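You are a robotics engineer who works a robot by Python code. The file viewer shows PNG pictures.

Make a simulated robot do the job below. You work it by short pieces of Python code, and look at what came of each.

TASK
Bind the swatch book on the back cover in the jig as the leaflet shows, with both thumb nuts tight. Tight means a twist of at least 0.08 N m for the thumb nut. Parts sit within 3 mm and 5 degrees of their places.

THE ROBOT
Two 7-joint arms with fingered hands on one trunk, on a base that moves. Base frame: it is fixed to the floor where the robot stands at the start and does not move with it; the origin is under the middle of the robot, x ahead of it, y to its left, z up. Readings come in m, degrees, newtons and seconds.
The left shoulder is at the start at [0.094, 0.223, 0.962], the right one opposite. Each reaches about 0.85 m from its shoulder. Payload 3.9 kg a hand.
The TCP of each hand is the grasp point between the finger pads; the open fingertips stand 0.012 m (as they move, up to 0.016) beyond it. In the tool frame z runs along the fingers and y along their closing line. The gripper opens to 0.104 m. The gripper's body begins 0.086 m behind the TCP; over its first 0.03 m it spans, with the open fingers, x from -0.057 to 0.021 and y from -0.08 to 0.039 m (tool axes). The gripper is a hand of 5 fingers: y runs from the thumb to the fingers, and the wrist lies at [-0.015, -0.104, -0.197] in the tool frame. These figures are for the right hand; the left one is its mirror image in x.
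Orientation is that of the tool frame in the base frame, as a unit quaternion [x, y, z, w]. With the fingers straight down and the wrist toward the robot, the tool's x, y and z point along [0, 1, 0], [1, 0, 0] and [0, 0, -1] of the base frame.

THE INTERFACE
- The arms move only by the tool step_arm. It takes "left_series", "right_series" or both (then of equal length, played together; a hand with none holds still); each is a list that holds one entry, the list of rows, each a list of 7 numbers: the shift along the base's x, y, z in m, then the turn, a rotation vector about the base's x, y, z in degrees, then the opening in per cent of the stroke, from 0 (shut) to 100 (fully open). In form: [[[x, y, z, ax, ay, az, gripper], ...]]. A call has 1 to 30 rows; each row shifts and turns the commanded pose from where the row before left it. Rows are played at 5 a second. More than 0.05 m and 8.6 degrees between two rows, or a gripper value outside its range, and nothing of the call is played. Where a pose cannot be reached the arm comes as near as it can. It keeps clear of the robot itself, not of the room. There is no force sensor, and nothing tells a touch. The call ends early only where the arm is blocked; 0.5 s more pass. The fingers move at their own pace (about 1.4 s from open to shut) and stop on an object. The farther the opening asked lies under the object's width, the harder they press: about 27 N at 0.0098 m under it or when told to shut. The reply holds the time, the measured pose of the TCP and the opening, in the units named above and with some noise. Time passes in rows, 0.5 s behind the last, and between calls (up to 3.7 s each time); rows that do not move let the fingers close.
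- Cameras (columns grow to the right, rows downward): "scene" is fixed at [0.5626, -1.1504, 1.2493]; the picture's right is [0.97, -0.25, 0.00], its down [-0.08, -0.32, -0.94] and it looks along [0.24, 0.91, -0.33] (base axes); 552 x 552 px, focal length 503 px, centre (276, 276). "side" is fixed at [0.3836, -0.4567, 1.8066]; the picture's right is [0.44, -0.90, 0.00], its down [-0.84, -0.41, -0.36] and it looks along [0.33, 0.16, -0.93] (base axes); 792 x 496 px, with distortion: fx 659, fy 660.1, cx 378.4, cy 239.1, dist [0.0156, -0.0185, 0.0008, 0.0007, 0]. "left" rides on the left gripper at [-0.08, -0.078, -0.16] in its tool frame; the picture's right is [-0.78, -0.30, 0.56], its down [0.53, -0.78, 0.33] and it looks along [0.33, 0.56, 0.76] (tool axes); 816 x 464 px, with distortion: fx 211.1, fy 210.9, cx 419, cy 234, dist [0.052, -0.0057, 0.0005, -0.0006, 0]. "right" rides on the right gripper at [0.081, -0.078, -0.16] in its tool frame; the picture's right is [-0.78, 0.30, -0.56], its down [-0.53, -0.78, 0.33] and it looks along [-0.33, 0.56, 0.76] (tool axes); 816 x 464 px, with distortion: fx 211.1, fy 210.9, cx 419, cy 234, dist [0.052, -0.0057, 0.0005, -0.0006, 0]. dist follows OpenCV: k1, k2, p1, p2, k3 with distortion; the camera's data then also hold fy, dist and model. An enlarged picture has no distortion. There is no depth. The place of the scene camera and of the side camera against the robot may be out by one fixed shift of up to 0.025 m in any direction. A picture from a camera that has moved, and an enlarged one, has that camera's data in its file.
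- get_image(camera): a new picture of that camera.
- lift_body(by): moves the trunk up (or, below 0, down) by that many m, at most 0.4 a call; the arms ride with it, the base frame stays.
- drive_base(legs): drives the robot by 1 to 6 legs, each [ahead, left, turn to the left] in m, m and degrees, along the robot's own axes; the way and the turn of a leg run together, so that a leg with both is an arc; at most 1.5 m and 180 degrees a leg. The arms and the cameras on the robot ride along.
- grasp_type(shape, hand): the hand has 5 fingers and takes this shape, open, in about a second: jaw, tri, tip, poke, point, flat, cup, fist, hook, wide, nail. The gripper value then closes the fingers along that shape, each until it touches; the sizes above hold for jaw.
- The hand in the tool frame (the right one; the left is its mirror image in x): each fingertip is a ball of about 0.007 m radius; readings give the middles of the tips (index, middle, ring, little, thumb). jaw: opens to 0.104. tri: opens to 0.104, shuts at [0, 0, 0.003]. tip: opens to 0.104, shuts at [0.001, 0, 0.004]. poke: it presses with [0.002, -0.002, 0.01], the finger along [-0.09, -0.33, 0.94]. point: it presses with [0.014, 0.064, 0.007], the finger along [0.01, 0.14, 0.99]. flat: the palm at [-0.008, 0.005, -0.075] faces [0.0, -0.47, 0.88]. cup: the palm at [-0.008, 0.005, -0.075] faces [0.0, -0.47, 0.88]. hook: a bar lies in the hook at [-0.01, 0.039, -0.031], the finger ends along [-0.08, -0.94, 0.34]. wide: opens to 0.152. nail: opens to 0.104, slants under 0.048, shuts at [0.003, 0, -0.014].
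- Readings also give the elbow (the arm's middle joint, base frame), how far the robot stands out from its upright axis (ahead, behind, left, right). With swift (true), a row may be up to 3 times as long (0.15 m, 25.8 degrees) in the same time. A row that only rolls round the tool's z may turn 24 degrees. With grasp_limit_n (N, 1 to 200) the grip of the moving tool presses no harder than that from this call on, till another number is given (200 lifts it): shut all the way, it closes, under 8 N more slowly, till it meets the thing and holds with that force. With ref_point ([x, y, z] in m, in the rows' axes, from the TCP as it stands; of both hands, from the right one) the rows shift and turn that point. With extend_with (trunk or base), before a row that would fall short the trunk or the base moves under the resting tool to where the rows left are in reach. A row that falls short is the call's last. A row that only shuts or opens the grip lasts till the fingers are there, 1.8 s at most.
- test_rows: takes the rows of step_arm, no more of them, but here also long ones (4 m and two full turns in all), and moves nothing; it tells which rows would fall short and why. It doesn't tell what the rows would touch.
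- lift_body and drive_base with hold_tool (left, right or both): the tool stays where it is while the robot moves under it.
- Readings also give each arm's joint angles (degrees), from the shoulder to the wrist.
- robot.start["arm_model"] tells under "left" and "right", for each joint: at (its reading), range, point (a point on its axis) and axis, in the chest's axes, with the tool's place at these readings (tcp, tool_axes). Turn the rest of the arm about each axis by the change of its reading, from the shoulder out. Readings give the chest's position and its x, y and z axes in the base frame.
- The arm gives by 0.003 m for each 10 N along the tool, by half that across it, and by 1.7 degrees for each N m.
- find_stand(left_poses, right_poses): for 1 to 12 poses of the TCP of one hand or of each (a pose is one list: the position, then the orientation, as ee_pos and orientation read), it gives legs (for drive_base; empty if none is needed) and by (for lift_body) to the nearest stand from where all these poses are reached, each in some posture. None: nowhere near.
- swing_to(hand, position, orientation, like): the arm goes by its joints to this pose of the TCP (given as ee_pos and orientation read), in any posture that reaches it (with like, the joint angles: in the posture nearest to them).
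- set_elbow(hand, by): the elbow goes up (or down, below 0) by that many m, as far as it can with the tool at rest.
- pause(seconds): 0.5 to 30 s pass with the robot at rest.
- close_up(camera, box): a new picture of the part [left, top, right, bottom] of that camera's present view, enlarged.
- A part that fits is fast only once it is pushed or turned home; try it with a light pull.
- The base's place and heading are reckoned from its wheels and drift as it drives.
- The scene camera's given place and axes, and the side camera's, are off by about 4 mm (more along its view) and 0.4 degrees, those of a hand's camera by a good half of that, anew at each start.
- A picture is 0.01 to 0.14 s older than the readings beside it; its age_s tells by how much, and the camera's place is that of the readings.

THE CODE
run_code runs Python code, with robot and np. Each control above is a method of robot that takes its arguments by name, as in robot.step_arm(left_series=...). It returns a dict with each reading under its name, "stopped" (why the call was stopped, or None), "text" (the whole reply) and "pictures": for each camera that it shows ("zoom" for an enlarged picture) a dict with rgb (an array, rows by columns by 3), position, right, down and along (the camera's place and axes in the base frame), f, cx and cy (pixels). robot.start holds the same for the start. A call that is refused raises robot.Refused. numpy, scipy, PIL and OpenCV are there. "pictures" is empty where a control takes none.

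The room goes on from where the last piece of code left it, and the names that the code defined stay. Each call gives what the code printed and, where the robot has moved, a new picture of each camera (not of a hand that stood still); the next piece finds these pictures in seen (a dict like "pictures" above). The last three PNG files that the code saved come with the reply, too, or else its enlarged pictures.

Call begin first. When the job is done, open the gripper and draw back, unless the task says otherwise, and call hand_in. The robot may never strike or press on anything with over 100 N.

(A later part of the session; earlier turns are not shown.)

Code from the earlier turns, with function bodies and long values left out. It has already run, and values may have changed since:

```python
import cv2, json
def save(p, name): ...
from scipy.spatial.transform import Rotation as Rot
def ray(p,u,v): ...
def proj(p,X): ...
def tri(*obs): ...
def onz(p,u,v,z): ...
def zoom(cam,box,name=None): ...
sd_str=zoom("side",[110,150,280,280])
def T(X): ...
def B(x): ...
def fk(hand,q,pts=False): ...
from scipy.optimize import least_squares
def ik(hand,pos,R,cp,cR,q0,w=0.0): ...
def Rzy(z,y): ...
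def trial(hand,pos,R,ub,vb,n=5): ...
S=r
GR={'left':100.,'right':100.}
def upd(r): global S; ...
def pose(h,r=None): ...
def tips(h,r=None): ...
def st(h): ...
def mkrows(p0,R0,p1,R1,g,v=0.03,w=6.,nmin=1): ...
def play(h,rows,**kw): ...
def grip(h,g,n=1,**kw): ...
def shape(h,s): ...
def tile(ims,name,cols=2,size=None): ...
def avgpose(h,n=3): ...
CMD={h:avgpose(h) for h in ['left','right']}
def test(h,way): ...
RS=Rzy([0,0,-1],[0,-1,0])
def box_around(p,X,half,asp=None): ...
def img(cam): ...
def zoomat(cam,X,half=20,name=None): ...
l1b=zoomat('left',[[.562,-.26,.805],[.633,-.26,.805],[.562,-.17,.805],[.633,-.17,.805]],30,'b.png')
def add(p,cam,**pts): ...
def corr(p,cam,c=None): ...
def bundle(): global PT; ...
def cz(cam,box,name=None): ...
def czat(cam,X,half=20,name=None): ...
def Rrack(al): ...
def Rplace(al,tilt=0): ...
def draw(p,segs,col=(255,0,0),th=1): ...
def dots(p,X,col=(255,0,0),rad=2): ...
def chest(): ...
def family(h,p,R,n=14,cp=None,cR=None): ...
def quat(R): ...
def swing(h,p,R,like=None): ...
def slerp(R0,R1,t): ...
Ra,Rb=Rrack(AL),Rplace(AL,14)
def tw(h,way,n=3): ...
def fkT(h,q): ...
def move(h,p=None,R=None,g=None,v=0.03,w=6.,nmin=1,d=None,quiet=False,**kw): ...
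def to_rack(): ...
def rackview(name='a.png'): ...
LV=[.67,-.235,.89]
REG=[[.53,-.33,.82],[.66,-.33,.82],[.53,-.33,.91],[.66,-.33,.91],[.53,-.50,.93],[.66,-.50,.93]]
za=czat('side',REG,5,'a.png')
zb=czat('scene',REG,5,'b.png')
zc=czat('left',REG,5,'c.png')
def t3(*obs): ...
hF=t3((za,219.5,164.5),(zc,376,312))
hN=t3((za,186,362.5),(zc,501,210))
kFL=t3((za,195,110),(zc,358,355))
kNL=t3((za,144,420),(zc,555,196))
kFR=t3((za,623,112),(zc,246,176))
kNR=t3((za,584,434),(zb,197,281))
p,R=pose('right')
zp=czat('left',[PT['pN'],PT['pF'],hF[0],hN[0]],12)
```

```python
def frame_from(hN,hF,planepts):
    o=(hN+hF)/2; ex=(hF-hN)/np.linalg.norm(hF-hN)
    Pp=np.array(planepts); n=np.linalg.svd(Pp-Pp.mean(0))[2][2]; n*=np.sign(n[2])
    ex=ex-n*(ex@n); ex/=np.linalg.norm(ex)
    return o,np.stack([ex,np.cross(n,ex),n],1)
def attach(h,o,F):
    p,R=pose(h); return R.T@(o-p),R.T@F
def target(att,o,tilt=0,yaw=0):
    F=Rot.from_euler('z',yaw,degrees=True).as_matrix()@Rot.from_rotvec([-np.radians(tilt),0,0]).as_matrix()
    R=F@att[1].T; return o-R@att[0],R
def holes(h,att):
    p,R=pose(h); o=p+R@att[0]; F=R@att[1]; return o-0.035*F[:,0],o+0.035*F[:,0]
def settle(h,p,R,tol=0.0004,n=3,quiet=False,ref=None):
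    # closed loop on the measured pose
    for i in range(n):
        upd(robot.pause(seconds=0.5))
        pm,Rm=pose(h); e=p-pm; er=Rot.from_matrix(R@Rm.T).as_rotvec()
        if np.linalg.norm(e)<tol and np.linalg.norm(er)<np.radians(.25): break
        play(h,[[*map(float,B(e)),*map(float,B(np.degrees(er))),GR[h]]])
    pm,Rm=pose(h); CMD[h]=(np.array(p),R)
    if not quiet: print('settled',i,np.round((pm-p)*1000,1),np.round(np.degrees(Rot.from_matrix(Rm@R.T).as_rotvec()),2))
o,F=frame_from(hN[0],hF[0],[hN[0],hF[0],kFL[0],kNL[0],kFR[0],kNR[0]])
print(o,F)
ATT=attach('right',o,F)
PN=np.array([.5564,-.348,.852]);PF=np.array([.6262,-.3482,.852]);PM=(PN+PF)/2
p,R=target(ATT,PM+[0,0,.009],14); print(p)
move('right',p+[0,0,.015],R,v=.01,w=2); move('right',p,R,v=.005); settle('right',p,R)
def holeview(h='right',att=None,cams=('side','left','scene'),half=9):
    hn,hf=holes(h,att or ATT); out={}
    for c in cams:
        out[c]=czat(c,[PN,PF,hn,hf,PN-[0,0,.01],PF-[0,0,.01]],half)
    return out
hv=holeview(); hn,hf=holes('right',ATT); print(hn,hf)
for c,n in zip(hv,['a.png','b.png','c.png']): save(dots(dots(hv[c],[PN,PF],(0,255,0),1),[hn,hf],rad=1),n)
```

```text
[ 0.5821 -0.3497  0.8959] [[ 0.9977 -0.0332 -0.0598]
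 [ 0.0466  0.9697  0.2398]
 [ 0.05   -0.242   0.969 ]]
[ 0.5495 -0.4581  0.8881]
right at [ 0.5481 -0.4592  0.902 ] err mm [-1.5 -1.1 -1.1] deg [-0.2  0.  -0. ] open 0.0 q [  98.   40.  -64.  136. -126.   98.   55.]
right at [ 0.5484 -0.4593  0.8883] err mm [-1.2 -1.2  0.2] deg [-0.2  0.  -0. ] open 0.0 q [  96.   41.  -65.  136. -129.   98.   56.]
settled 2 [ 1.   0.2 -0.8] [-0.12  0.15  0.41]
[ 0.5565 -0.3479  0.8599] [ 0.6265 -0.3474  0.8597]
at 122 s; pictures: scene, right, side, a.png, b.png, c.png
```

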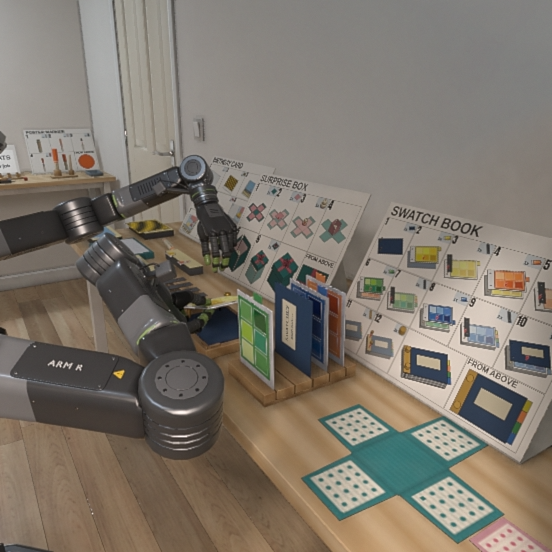

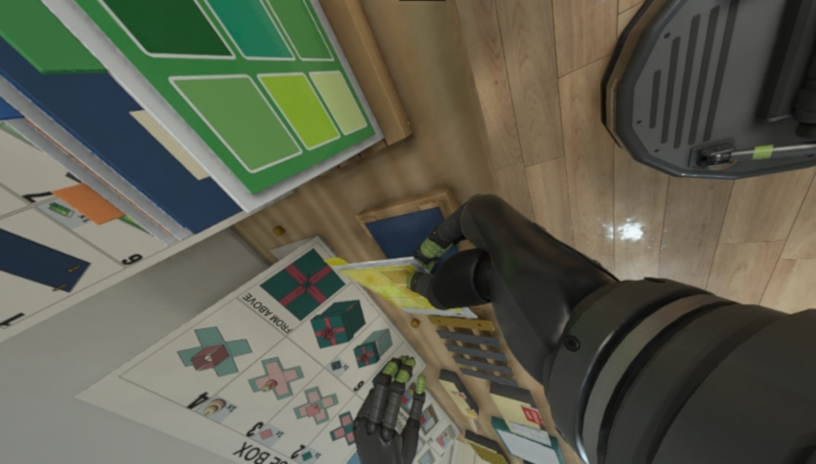

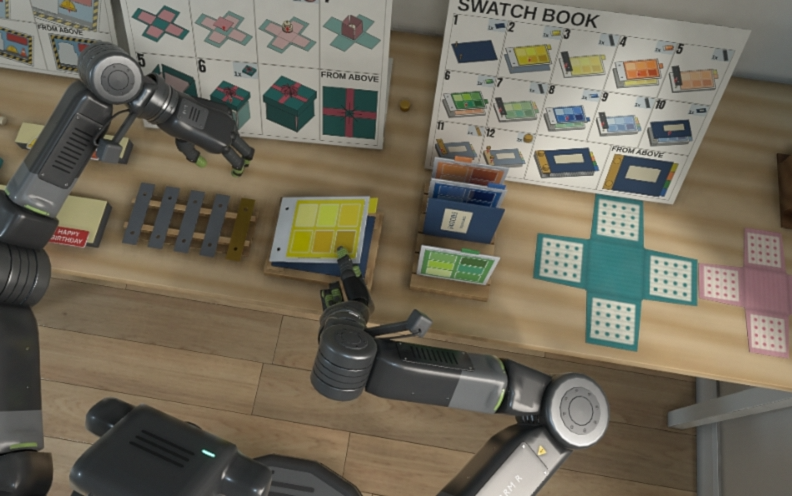

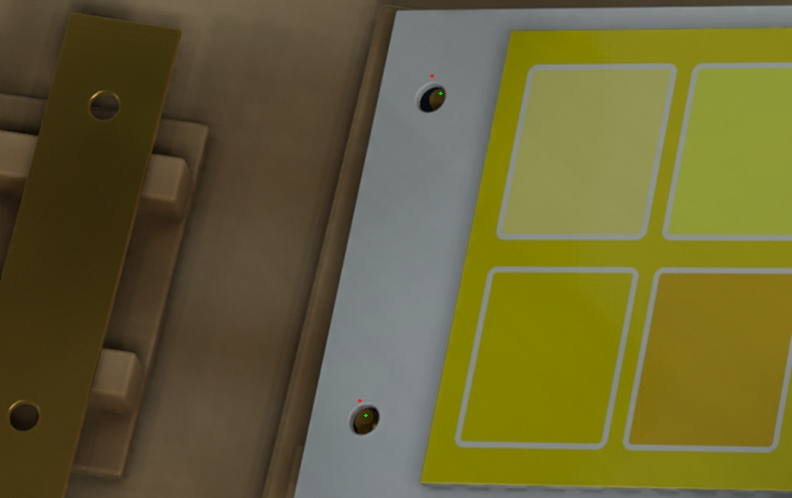

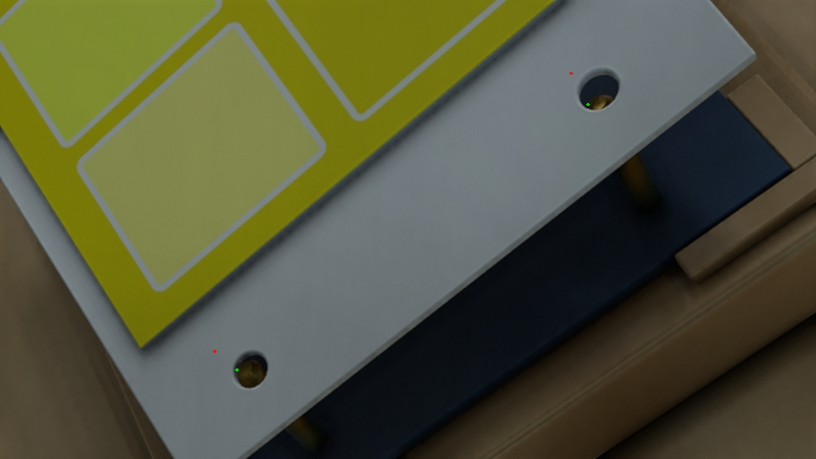

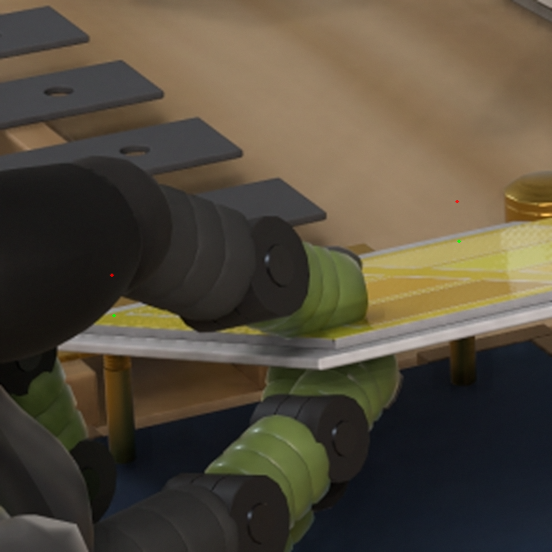

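```python
LBOX=[395,95,575,265]
zl=cz('left',LBOX); SBOX=[255,185,390,275]; zs=cz('side',SBOX)
save(dots(zl,[PT['bN'],PT['bF'],PT['cNL'],PT['s4N'],PT['s4F']],rad=1),'a.png'); save(zs,'b.png')
zsc=cz('scene',[165,270,260,340],'c.png')
print(t3((hv['side'],431,97),(hv['left'],251,369)),t3((hv['side'],365,419),(hv['left'],598,89)))
print(S['right_fingertips'])
```

```text
(array([ 0.6245, -0.3465,  0.852 ]), [0.0005, 0.0005]) (array([ 0.5545, -0.3482,  0.8534]), [0.0006, 0.0006])
[[0.0035, 0.0051, 0.0028], [-0.008, 0.0058, 0.0033], [-0.0245, -0.0044, -0.0658], [-0.0367, -0.0045, -0.0701], [-0.002, -0.0074, 0.0029]]
at 122 s; pictures: a.png, b.png, c.png
```

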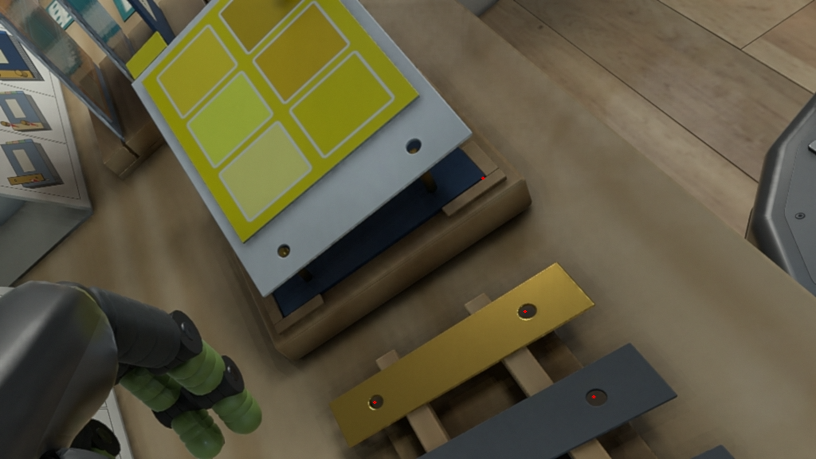

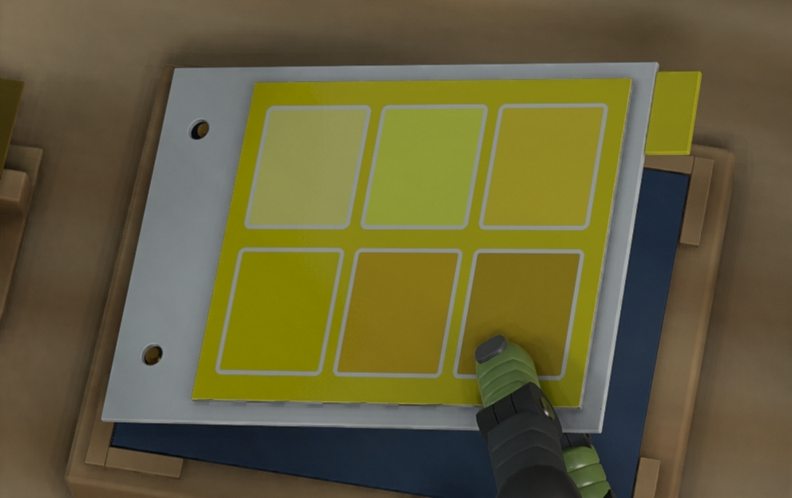

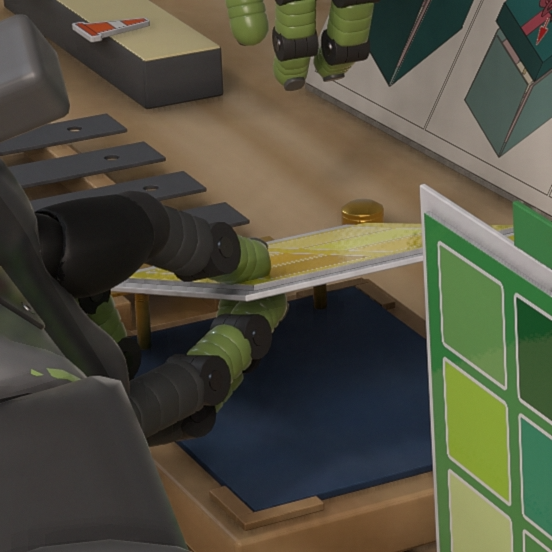

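```python
def nudge(h,pivot,d=(0,0,0),yaw=0,roll=0,tilt=0,g=None,v=.003,w=1.5,**kw):
    # roll: about v (positive lowers the far hole); tilt: about -u (positive lowers the spine)
    p0,R0=CMD[h]; Q=Rot.from_rotvec(np.radians([-tilt,roll,yaw])).as_matrix()
    return move(h,np.array(pivot)+Q@(p0-pivot)+np.array(d),Q@R0,g=g,v=v,w=w,**kw)
def hview(name='a.png',extra=()):
    zs=czat('side',[PN,PF,PN-[0,0,.02]],7); zl=czat('left',[PN,PF,PN-[0,0,.02],PF-[0,0,.02],PN+[0,0,.01],PF+[0,0,.01]],10)
    save(dots(zs,[PN,PF,*extra],(0,255,0),1),'a.png'); save(dots(zl,[PN,PF,*extra],(0,255,0),1),'b.png')
    return zs,zl
nudge('right',PN,d=(.0012,0,.0005),yaw=-1.4)
upd(robot.pause(seconds=.5)); print(S['right_fingertips'])
zs,zl=hview()
```

```text
right at [ 0.5491 -0.4565  0.8868] err mm [ 1.1  1.4 -1.8] deg [-0.1  0.2  0.4] open 0.0 q [  96.   40.  -66.  136. -129.   99.   57.]
[[0.0035, 0.0051, 0.0028], [-0.0061, 0.0058, 0.0024], [-0.0245, -0.0044, -0.0658], [-0.0367, -0.0045, -0.0701], [-0.003, -0.0066, 0.0032]]
at 123 s; pictures: scene, side, a.png, b.png
```

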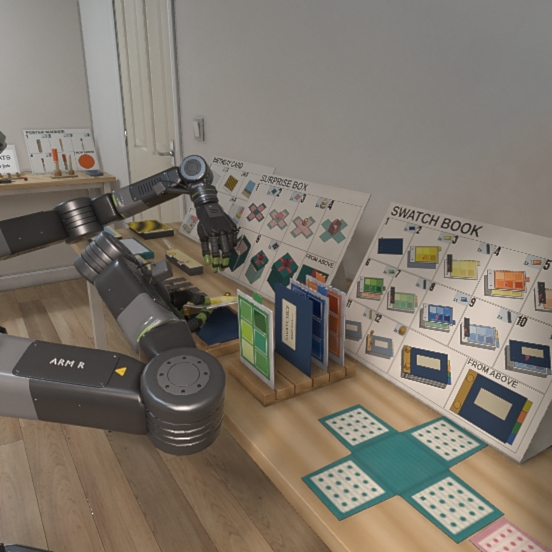

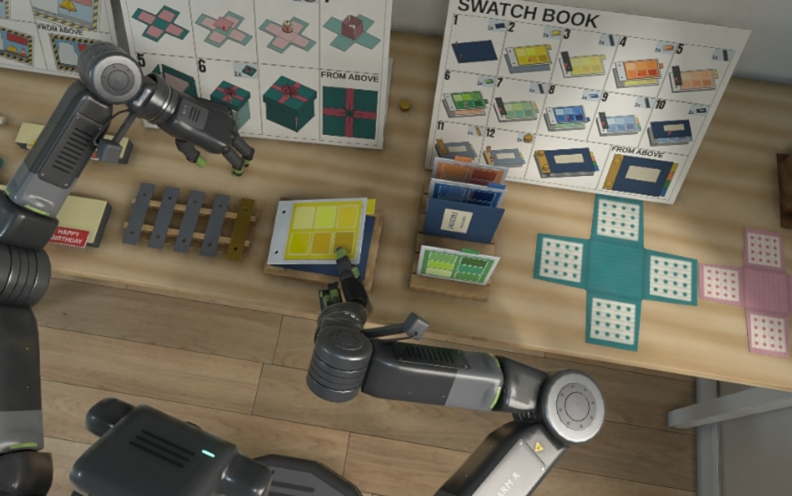

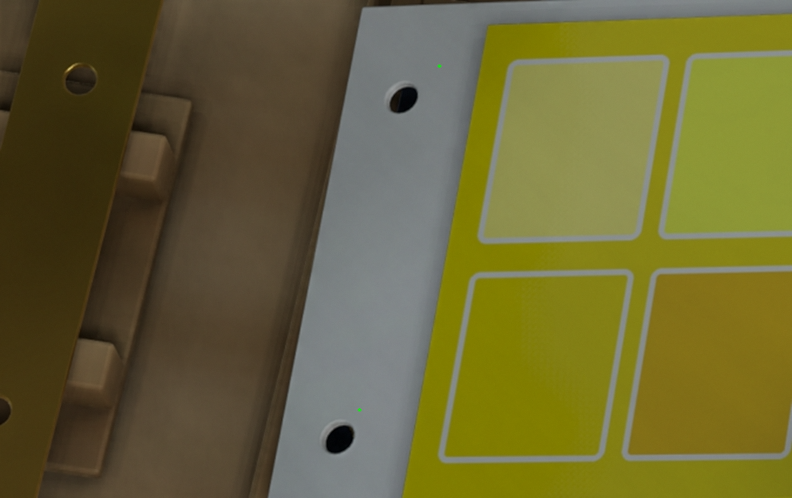

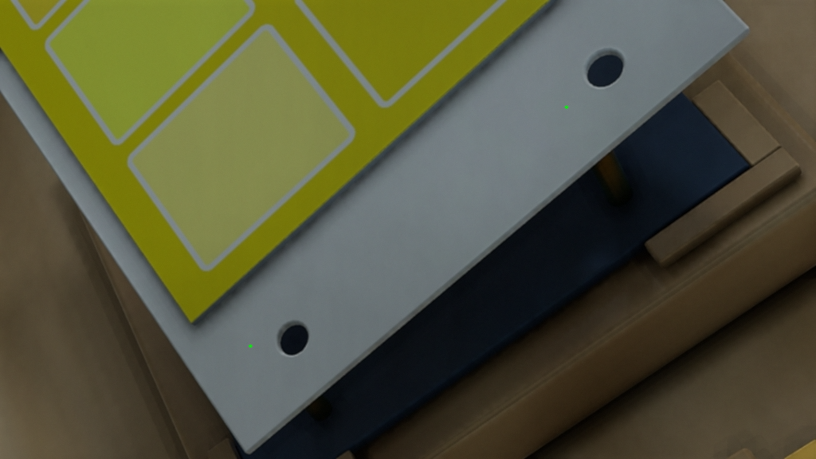

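```python
def find_hole(p,X,dia=0.0065,search=0.012,thr=None,dbg=False):
    c=proj(p,B(np.array(X)))[0]; dist=(B(np.array(X))-p['position'])@p['along']; s=p['f']/dist
    r=dia/2*s; W=int(search*s+r*1.3)
    im=cv2.GaussianBlur(p['rgb'],(0,0),1.0).astype(np.float32)
    H,Wd=im.shape[:2]
    x0,y0=max(0,int(c[0])-W),max(0,int(c[1])-W); x1,y1=min(Wd,int(c[0])+W),min(H,int(c[1])+W)
    sub=im[y0:y1,x0:x1]
    k=int(r*4.2)|1
    bg=cv2.medianBlur(np.clip(im[max(0,y0-k):y1+k,max(0,x0-k):x1+k],0,255).astype(np.uint8),min(k,255)).astype(np.float32)
    oy,ox=y0-max(0,y0-k),x0-max(0,x0-k); bg=bg[oy:oy+sub.shape[0],ox:ox+sub.shape[1]]
    d=np.linalg.norm(sub-bg,axis=2); lv=np.linalg.norm(bg,axis=2)+25
    best=None
    for t in ([thr] if thr else [0.07,0.1,0.14,0.2,0.28]):
        m=(d/lv>t).astype(np.uint8); m=cv2.morphologyEx(m,cv2.MORPH_CLOSE,cv2.getStructuringElement(cv2.MORPH_ELLIPSE,(5,5)))
        cs,_=cv2.findContours(m,cv2.RETR_EXTERNAL,cv2.CHAIN_APPROX_NONE)
        for cn in cs:
            if len(cn)<12: continue
            hull=cv2.convexHull(cn); A=cv2.contourArea(hull); ar=A/(np.pi*r*r)
            if not .3<ar<1.7 or len(hull)<5: continue
            (ex,ey),(a,b),ang=cv2.fitEllipse(hull)
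            fill=A/(np.pi*a*b/4+1e-6); 
            if min(a,b)/max(a,b)<.35 or not .65<max(a,b)/(2*r)<1.45: continue
            M=cv2.moments(hull); cc=np.array([M['m10']/M['m00']+x0,M['m01']/M['m00']+y0])
            sc_=abs(1-fill)*4+abs(max(a,b)/(2*r)-1)+0.3*np.linalg.norm(cc-c)/(search*s)+(1-cv2.contourArea(cn)/A)*.3
            if best is None or sc_<best[0]: best=(sc_,cc,max(a,b)/s,t)
    if dbg: print(best)
    return None if best is None else best[1]
def pin(p,marks):
    # small turn of a hand camera so that fixed landmarks fall on their known places
    uv=[(PT[m],find_hole(p,PT[m],search=.005)) for m in marks]; uv=[a for a in uv if a[1] is not None]
    if not uv: print('no landmarks'); return p
    def mk(x):
        q=dict(p); q['position']=p['position']+x[0]*p['right']+x[1]*p['down']; return q
    s=least_squares(lambda x:np.concatenate([proj(mk(x),B(X))[0]-u for X,u in uv]),[0,0.],x_scale=.001)
    q=mk(s.x); q['shift']=s.x; return q
for z_ in (zs,zl):
    for X in (PN+[-.005,.005,0],PF+[-.005,.005,0]): find_hole(z_,X,dbg=True)
find_hole(zs,PT['bF'],dbg=True)
for X in (PN,PF): find_hole(hv['side'],X,dbg=True);find_hole(hv['left'],X,dbg=True)
for k in ['bN','bF','s4N','s4F']: find_hole(zc,PT[k],dbg=True,search=.005) if k=='bN' else None; find_hole(corr(l1b,'left'),PT[k],dbg=True,search=.005); find_hole(corr(sd_str,'side'),PT[k],dbg=True,search=.005)
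```

```text
(np.float64(0.1670196696475976), array([339.2171, 438.9561]), np.float64(0.006489352573804386), 0.2)
(np.float64(0.22042062407345336), array([403.3389,  99.625 ]), np.float64(0.006237909171344435), 0.28)
(np.float64(0.3464902531344002), array([604.9664,  68.5207]), np.float64(0.007086606950332676), 0.28)
(np.float64(0.17589749018572612), array([292.9959, 337.8038]), np.float64(0.006408620355622666), 0.28)
(np.float64(0.25910941480402844), array([79.6502, 78.2153]), np.float64(0.0072427217311261715), 0.1)
(np.float64(0.14482411675454568), array([364.4741, 419.6351]), np.float64(0.006564263206952525), 0.2)
(np.float64(0.254379618742143), array([598.5352,  89.1392]), np.float64(0.007213296787563474), 0.2)
(np.float64(0.16950201806734005), array([431.9977,  99.0188]), np.float64(0.006283958080287943), 0.28)
(np.float64(0.16177207019110526), array([250.451 , 368.8812]), np.float64(0.006654896483298137), 0.2)
(np.float64(0.536358519687254), array([613.8333, 420.6396]), np.float64(0.00762603872608485), 0.2)
(np.float64(0.4918953488365971), array([398.4382,  57.9508]), np.float64(0.007940102870191599), 0.1)
(np.float64(0.38075463552986055), array([549.8026, 377.5615]), np.float64(0.007172329528857293), 0.1)
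(np.float64(0.5023543710788956), array([264.1643, 131.2982]), np.float64(0.007673409647064855), 0.07)
(np.float64(0.352691826273482), array([588.8532, 227.0064]), np.float64(0.0065411348140075485), 0.2)
(np.float64(0.2792890397307549), array([451.1162, 154.4298]), np.float64(0.006923376991548295), 0.2)
(np.float64(0.26375247258469353), array([451.1735, 362.9356]), np.float64(0.006334676150580879), 0.2)
(np.float64(0.237431493194903), array([298.9673, 226.0144]), np.float64(0.006271177503452147), 0.28)
(np.float64(0.25571108076968463), array([492.2203, 212.7489]), np.float64(0.006598712208822077), 0.14)
at 123 s; pictures: none, as the robot has not moved
```

```python
FULL={}
def czq(cam,X,half):
    if cam not in FULL: FULL[cam]=corr(img(cam),cam)
    return cz(cam,box_around(FULL[cam],np.atleast_2d(X),half))
def measure(guess,viewer='left',marks=('bN','bF'),search=.012):
    gN,gF=guess
    zs=czq('side',[gN,gF],11); zl=czq(viewer,[gN,gF],16)
    if marks:
        zm=pin(czq(viewer,[PT[m] for m in marks],14),marks)
        if 'shift' in zm: zl=dict(zl); zl['position']=zl['position']+zm['shift'][0]*zl['right']+zm['shift'][1]*zl['down']
    out=[];res=[]
    global LAST; LAST=(zs,zl)
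    for g in (gN,gF):
        a=find_hole(zs,g,search=search); b=find_hole(zl,g,search=search)
        if a is None or b is None: print('hole not found',a,b); return None
        X,e=t3((zs,*a),(zl,*b)); out.append(X);res.append(e[0])
    L=np.linalg.norm(out[1]-out[0])
    print('  N',np.round((out[0]-PN)*1000,1),'F',np.round((out[1]-PF)*1000,1),'len %.1f'%(L*1000),'res',res)
    if abs(L-.07)>.003 or max(res)>.002: print('bad measurement'); return None
    return out
def servo(h,guess,height,n=5,tol=.0007,**kw):
    for i in range(n):
        m=measure(guess,**kw)
        if m is None: return None
        hn,hf=m; o=(hn+hf)/2; d=PM+[0,0,height]-o; ex=hf-hn
        yaw=np.degrees(np.arctan2((PF-PN)[1],(PF-PN)[0])-np.arctan2(ex[1],ex[0])); roll=np.degrees(np.arctan2(ex[2],ex[0]))
        err=max(abs(d[0]),abs((hn-PN)[1]),abs((hf-PF)[1]))
        if err<tol and abs(d[2])<.002 and abs(roll)<2: return m
        if i==n-1: break
        nudge(h,o,d=d,yaw=yaw,roll=roll if abs(roll)>.8 else 0,v=.006,w=3,quiet=True)
        guess=(PN+[0,0,height],PF+[0,0,height])
    return False
FULL.clear()
move('right',d=[0,0,.007],v=.007)
print(S['right_fingertips'])
m=servo('right',(PN+[-.005,.005,.007],PF+[-.005,.005,.007]),.005)
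print(m,S['right_fingertips'])
if m:
    move('right',d=[0,0,-.011],v=.003)
    zs,zl=hview()
else:
    save(LAST[0],'a.png');save(LAST[1],'b.png')
```

```text
right at [ 0.5496 -0.4573  0.8935] err mm [ 1.6  0.6 -2.1] deg [-0.   0.3  0.5] open 0.0 q [  97.   39.  -65.  136. -128.   99.   57.]
[[0.0054, 0.0052, 0.0028], [-0.0071, 0.0063, 0.0028], [-0.0245, -0.0044, -0.0658], [-0.0367, -0.0045, -0.0701], [-0.0017, -0.007, 0.0027]]
  N [-4.5  0.8  8.6] F [-5.   2.3  5.4] len 69.4 res [0.0004, 0.0007]
  N [ 1.6  2.5 10.1] F [ 0.1  2.  10.9] len 68.4 res [0.0014, 0.0016]
  N [ 2.9 -3.5  3.4] F [ 2.7 -5.   3.5] len 69.6 res [0.0001, 0.0004]
  N [ 0.1 -0.1  4.1] F [-0.1  0.1  4.2] len 69.6 res [0.0001, 0.0003]
[array([ 0.5565, -0.3481,  0.8561]), array([ 0.6261, -0.3481,  0.8562])] [[0.0102, 0.0058, 0.0039], [-0.0095, 0.0062, 0.0039], [-0.0245, -0.0044, -0.0658], [-0.0367, -0.0045, -0.0701], [-0.001, -0.0069, 0.0032]]
right at [ 0.5474 -0.4572  0.874 ] err mm [-0.8  0.6 -2.9] deg [-0.1  0.4  0.4] open 0.0 q [  94.   41.  -68.  138. -135.   97.   57.]
at 127 s; pictures: scene, right, side, a.png, b.png
```

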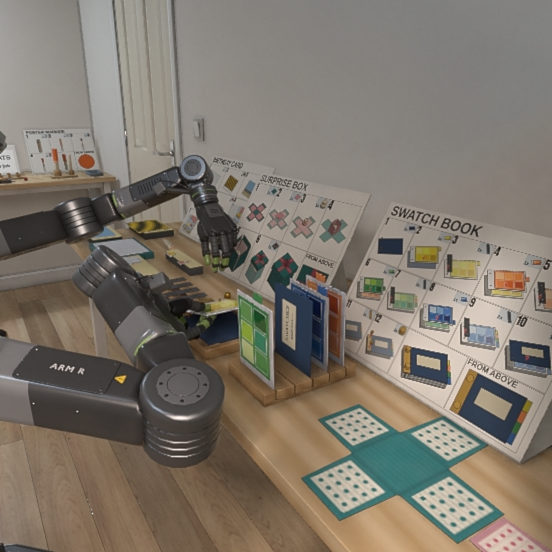

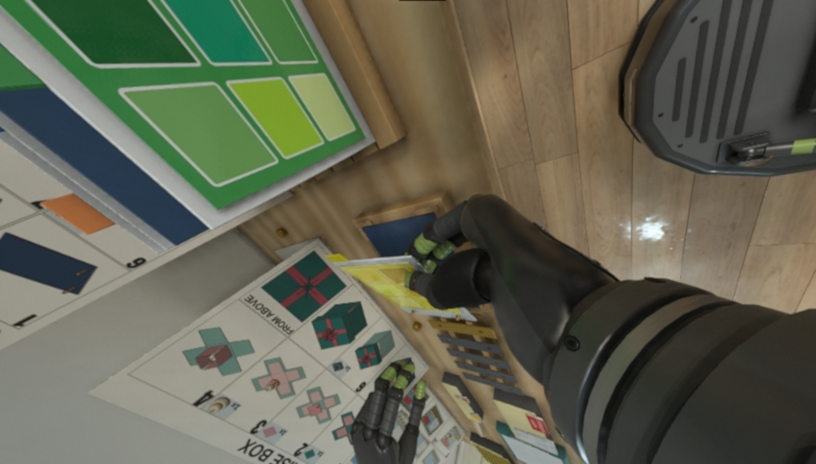

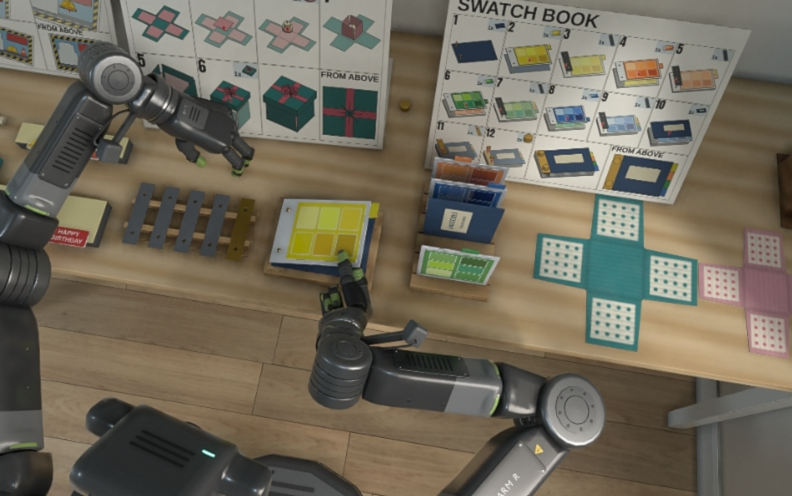

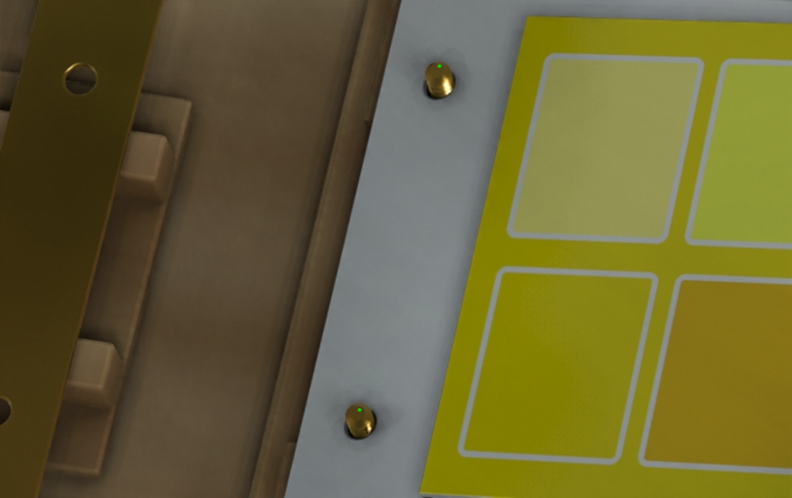

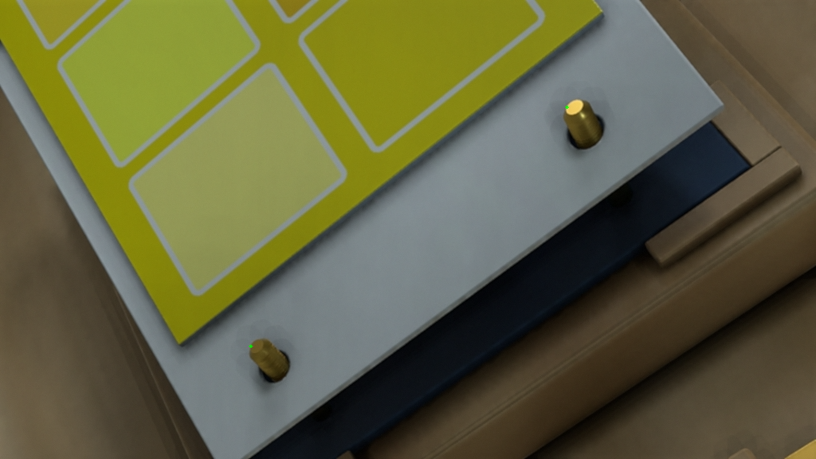

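```python
nudge('right',PM+[0,0,-.007],d=(0,0,-.012),tilt=2,v=.003)
zsc=cz('scene',[165,275,260,365],'a.png')
r=grip('right',8,1); print(r['right_fingertips'])
zsc=cz('scene',[165,275,260,365],'b.png')
zl=cz('left',LBOX,'c.png')
```

```text
right at [ 0.5492 -0.4558  0.8684] err mm [ 1.   0.9 -0.3] deg [0.  0.4 0.3] open 0.0 q [  93.   40.  -69.  137. -137.   98.   57.]
[[0.0109, 0.0126, 0.0041], [-0.0069, 0.0097, 0.0033], [-0.0245, -0.0044, -0.0658], [-0.0367, -0.0045, -0.0701], [0.0024, -0.0117, 0.0029]]
at 129 s; pictures: scene, right, side, a.png, b.png, c.png
```

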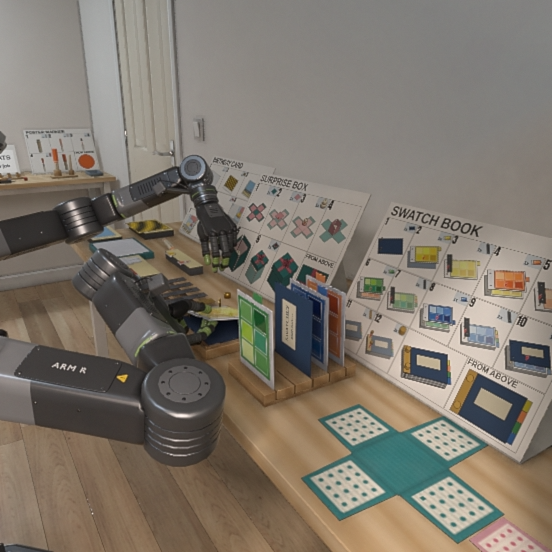

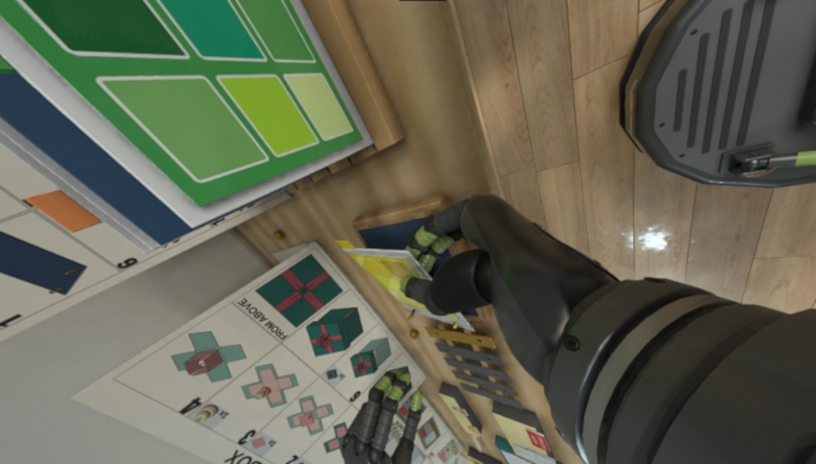

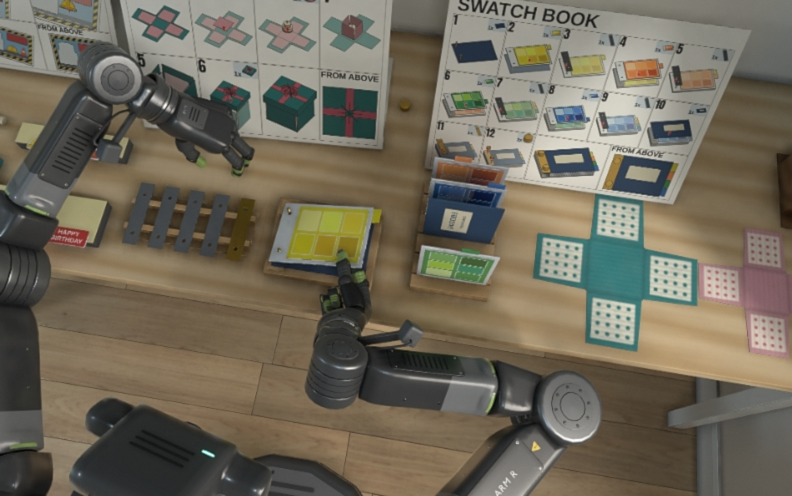

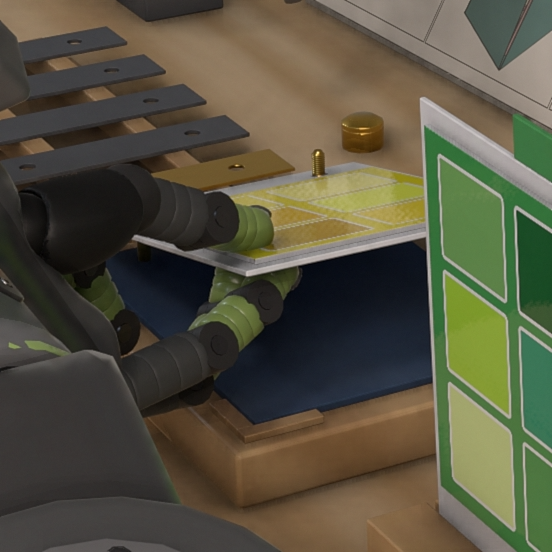

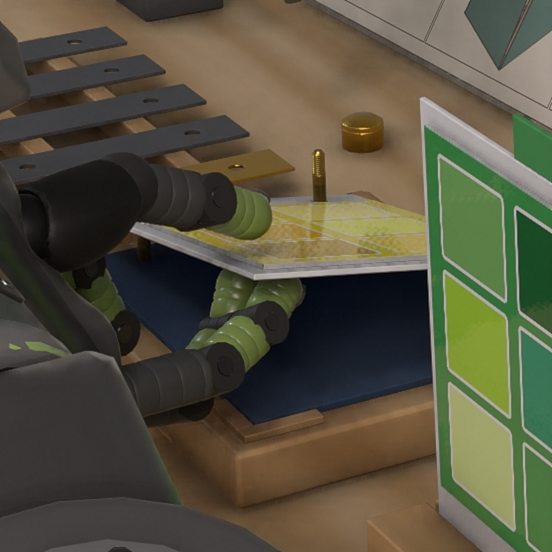

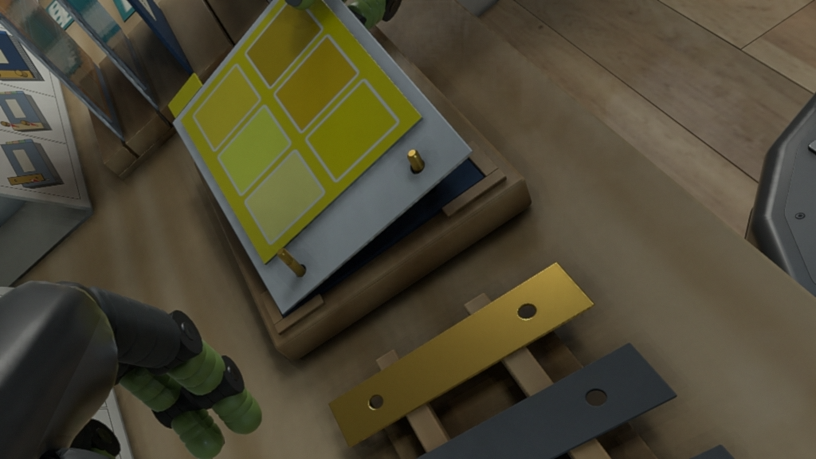

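```python
p0,R0=CMD['right']
WD=[(-.008,0,-.003),(-.015,0,-.010),(-.021,0,-.016),(-.032,0,-.018)]
tw('right',[(p0+np.array(d),R0) for d in WD]+[(p0+np.array([-.034,0,.05]),R0)],n=1)
for d in WD[:2]: move('right',p0+np.array(d),v=.003)
zsc=cz('scene',[165,275,260,365],'a.png')
for d in WD[2:]: move('right',p0+np.array(d),v=.003)
zsc=cz('scene',[165,275,260,365],'b.png')
zs=cz('side',SBOX,'c.png')
```

```text
every row is in reach
right at [ 0.5403 -0.4565  0.8632] err mm [ 0.1  0.2 -2.5] deg [0.  0.4 0.3] open 0.0081 q [  93.   40.  -70.  139. -137.   99.   58.]
right at [ 0.533  -0.4564  0.8573] err mm [-0.3  0.3 -1.4] deg [0.  0.4 0.3] open 0.0081 q [  93.   40.  -71.  140. -138.   99.   60.]
right at [ 0.5278 -0.4558  0.8506] err mm [ 0.5  0.9 -2.1] deg [0.1 0.4 0.3] open 0.0078 q [  92.   40.  -72.  142. -139.  100.   60.]
right at [ 0.5168 -0.4561  0.8484] err mm [ 0.5  0.6 -2.3] deg [0.  0.4 0.3] open 0.0085 q [  92.   40.  -72.  144. -139.  102.   62.]
at 134 s; pictures: scene, right, side, a.png, b.png, c.png
```

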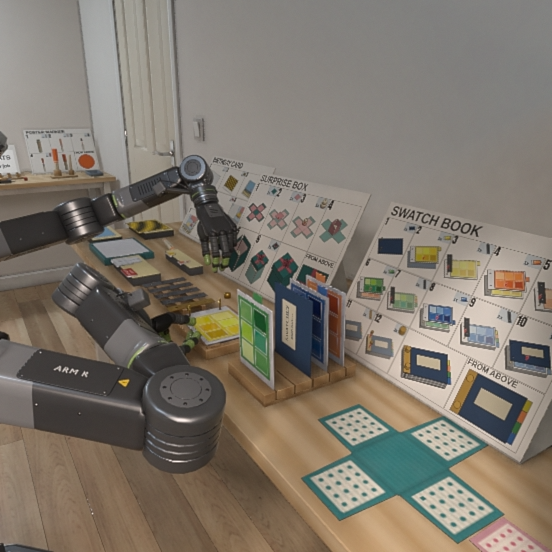

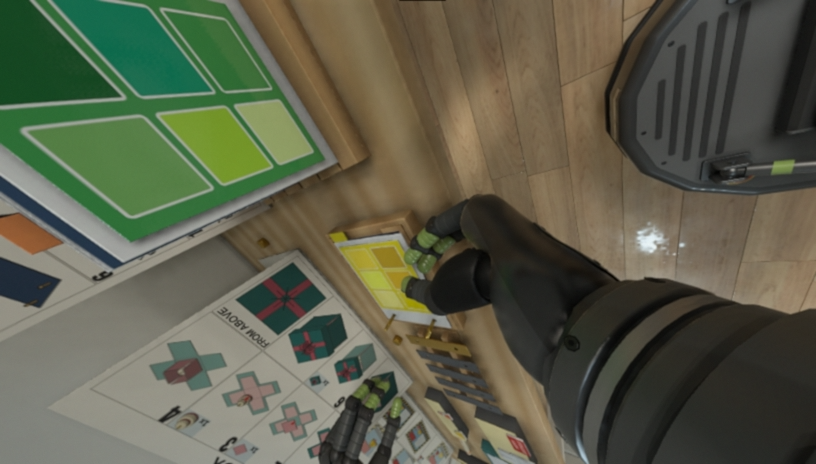

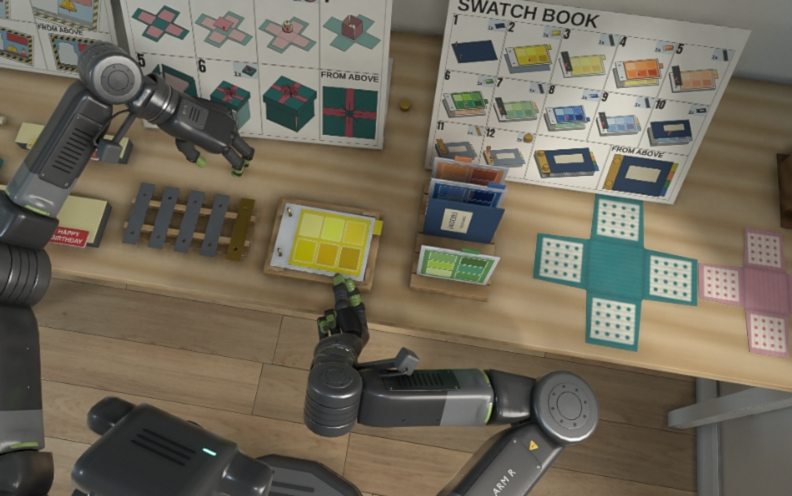

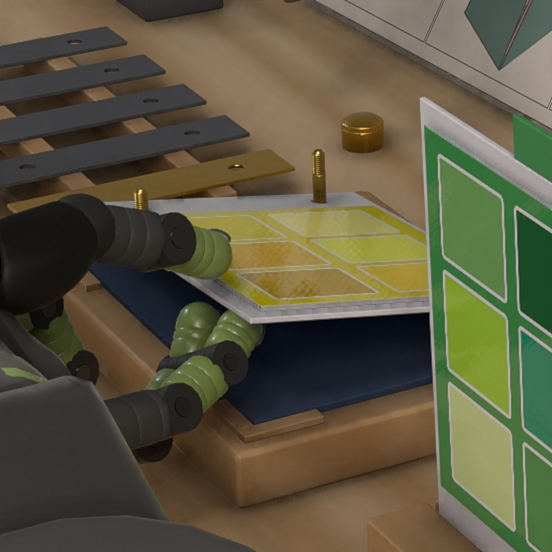

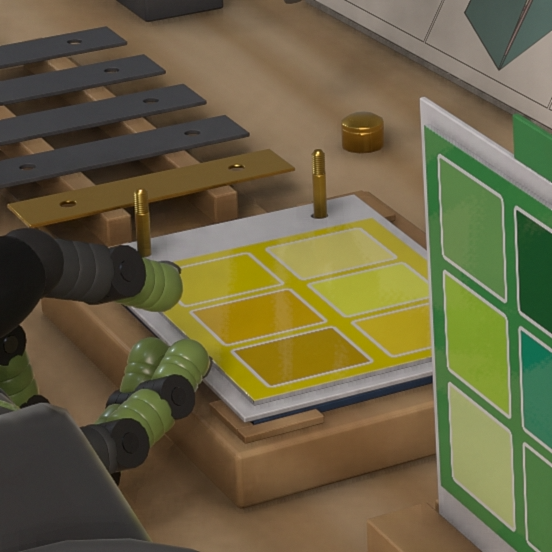

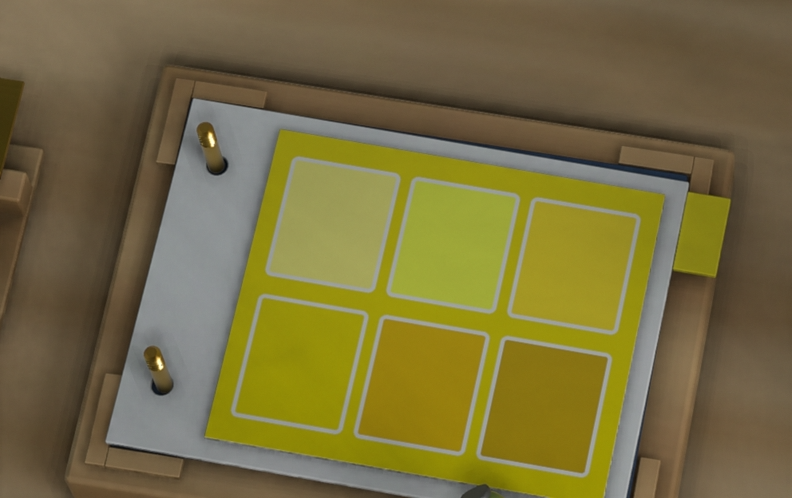

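```python
move('right',[.525,-.457,.92],Rb,v=.015,quiet=True)
to_rack()
move('right',[.62,-.74,.96],Ra)
c=corr(l1b,'left')
for nm,uv in [('railN near',(462,255)),('railN far',(427,206)),('railN far2',(449,258)),('railN near2',(455,195)),('railF near',(358,238)),('railF far',(328,250)),('s3 c1',(553,220)),('s3 c2',(597,294)),('s3 c3',(288,327)),('s3 c4',(309,393))]:
    print(nm,T(onz(c,*uv,.8165 if 'rail' in nm else .8185)))
S1=(PT['s1N']+PT['s1F'])/2
move('left',[S1[0]-.001,S1[1],.87],RS,g=29)
move('left',[S1[0]-.001,S1[1],.838],RS,v=.01)
print(S['left_fingertips'],tips('left'))
def lview(names=('a.png','b.png','c.png')):
    p,R=pose('left'); X=[p+[.05,.04,-.02],p+[-.05,.04,-.02],p+[.05,-.05,-.02],p+[-.05,-.05,-.02],p+[0,0,.02]]
    out=[]
    for cam,n in zip(('left','side','scene'),names):
        z=czat(cam,X,4); out.append(z); save(dots(z,tips('left')[[0,1,4]],(0,0,255),3),n)
    return out
lv=lview()
```

```text
right at [ 0.5809 -0.7294  1.059 ] err mm [ 0.9  0.6 -1. ] deg [-0.   0.2 -0.1] open 0.0132 q [  95.   71.  -38.   77.  -56.   75. -146.]
right at [ 0.6203 -0.7395  0.958 ] err mm [ 0.3  0.5 -2. ] deg [0.1 0.1 0.1] open 0.0132 q [  83.   70.  -40.   72.  -51.   68. -161.]
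railN near [ 0.5712 -0.1984  0.8165]
railN far [ 0.5747 -0.2174  0.8165]
railN far2 [ 0.5759 -0.1991  0.8165]
railN near2 [ 0.5634 -0.2169  0.8165]
railF near [ 0.6054 -0.2172  0.8165]
railF far [ 0.6193 -0.2177  0.8165]
s3 c1 [ 0.5376 -0.1977  0.8185]
s3 c2 [ 0.5378 -0.1747  0.8185]
s3 c3 [ 0.6465 -0.1982  0.8185]
s3 c4 [ 0.6467 -0.176   0.8185]
left at [ 0.5894 -0.1035  0.87  ] err mm [-2. -2.  0.] deg [-0.1 -0.1  0. ] open 0.0292 q [101.  49. -60.  77. 113. -95. -56.]
left at [ 0.5897 -0.1017  0.839 ] err mm [-1.6 -0.1  1. ] deg [0. 0. 0.] open 0.0293 q [ 98.  50. -60.  78. 112. -92. -58.]
[[-0.0091, 0.022, 0.0043], [0.0086, 0.0224, 0.0041], [0.0246, -0.0076, -0.0557], [0.0377, -0.0074, -0.062], [0.0004, -0.0234, 0.0029]] [[ 0.5807 -0.1237  0.8347]
 [ 0.5984 -0.1241  0.8349]
 [ 0.6143 -0.0941  0.8947]
 [ 0.6274 -0.0943  0.901 ]
 [ 0.5901 -0.0783  0.8361]]
at 148 s; pictures: scene, right, left, side, a.png, b.png, c.png
```

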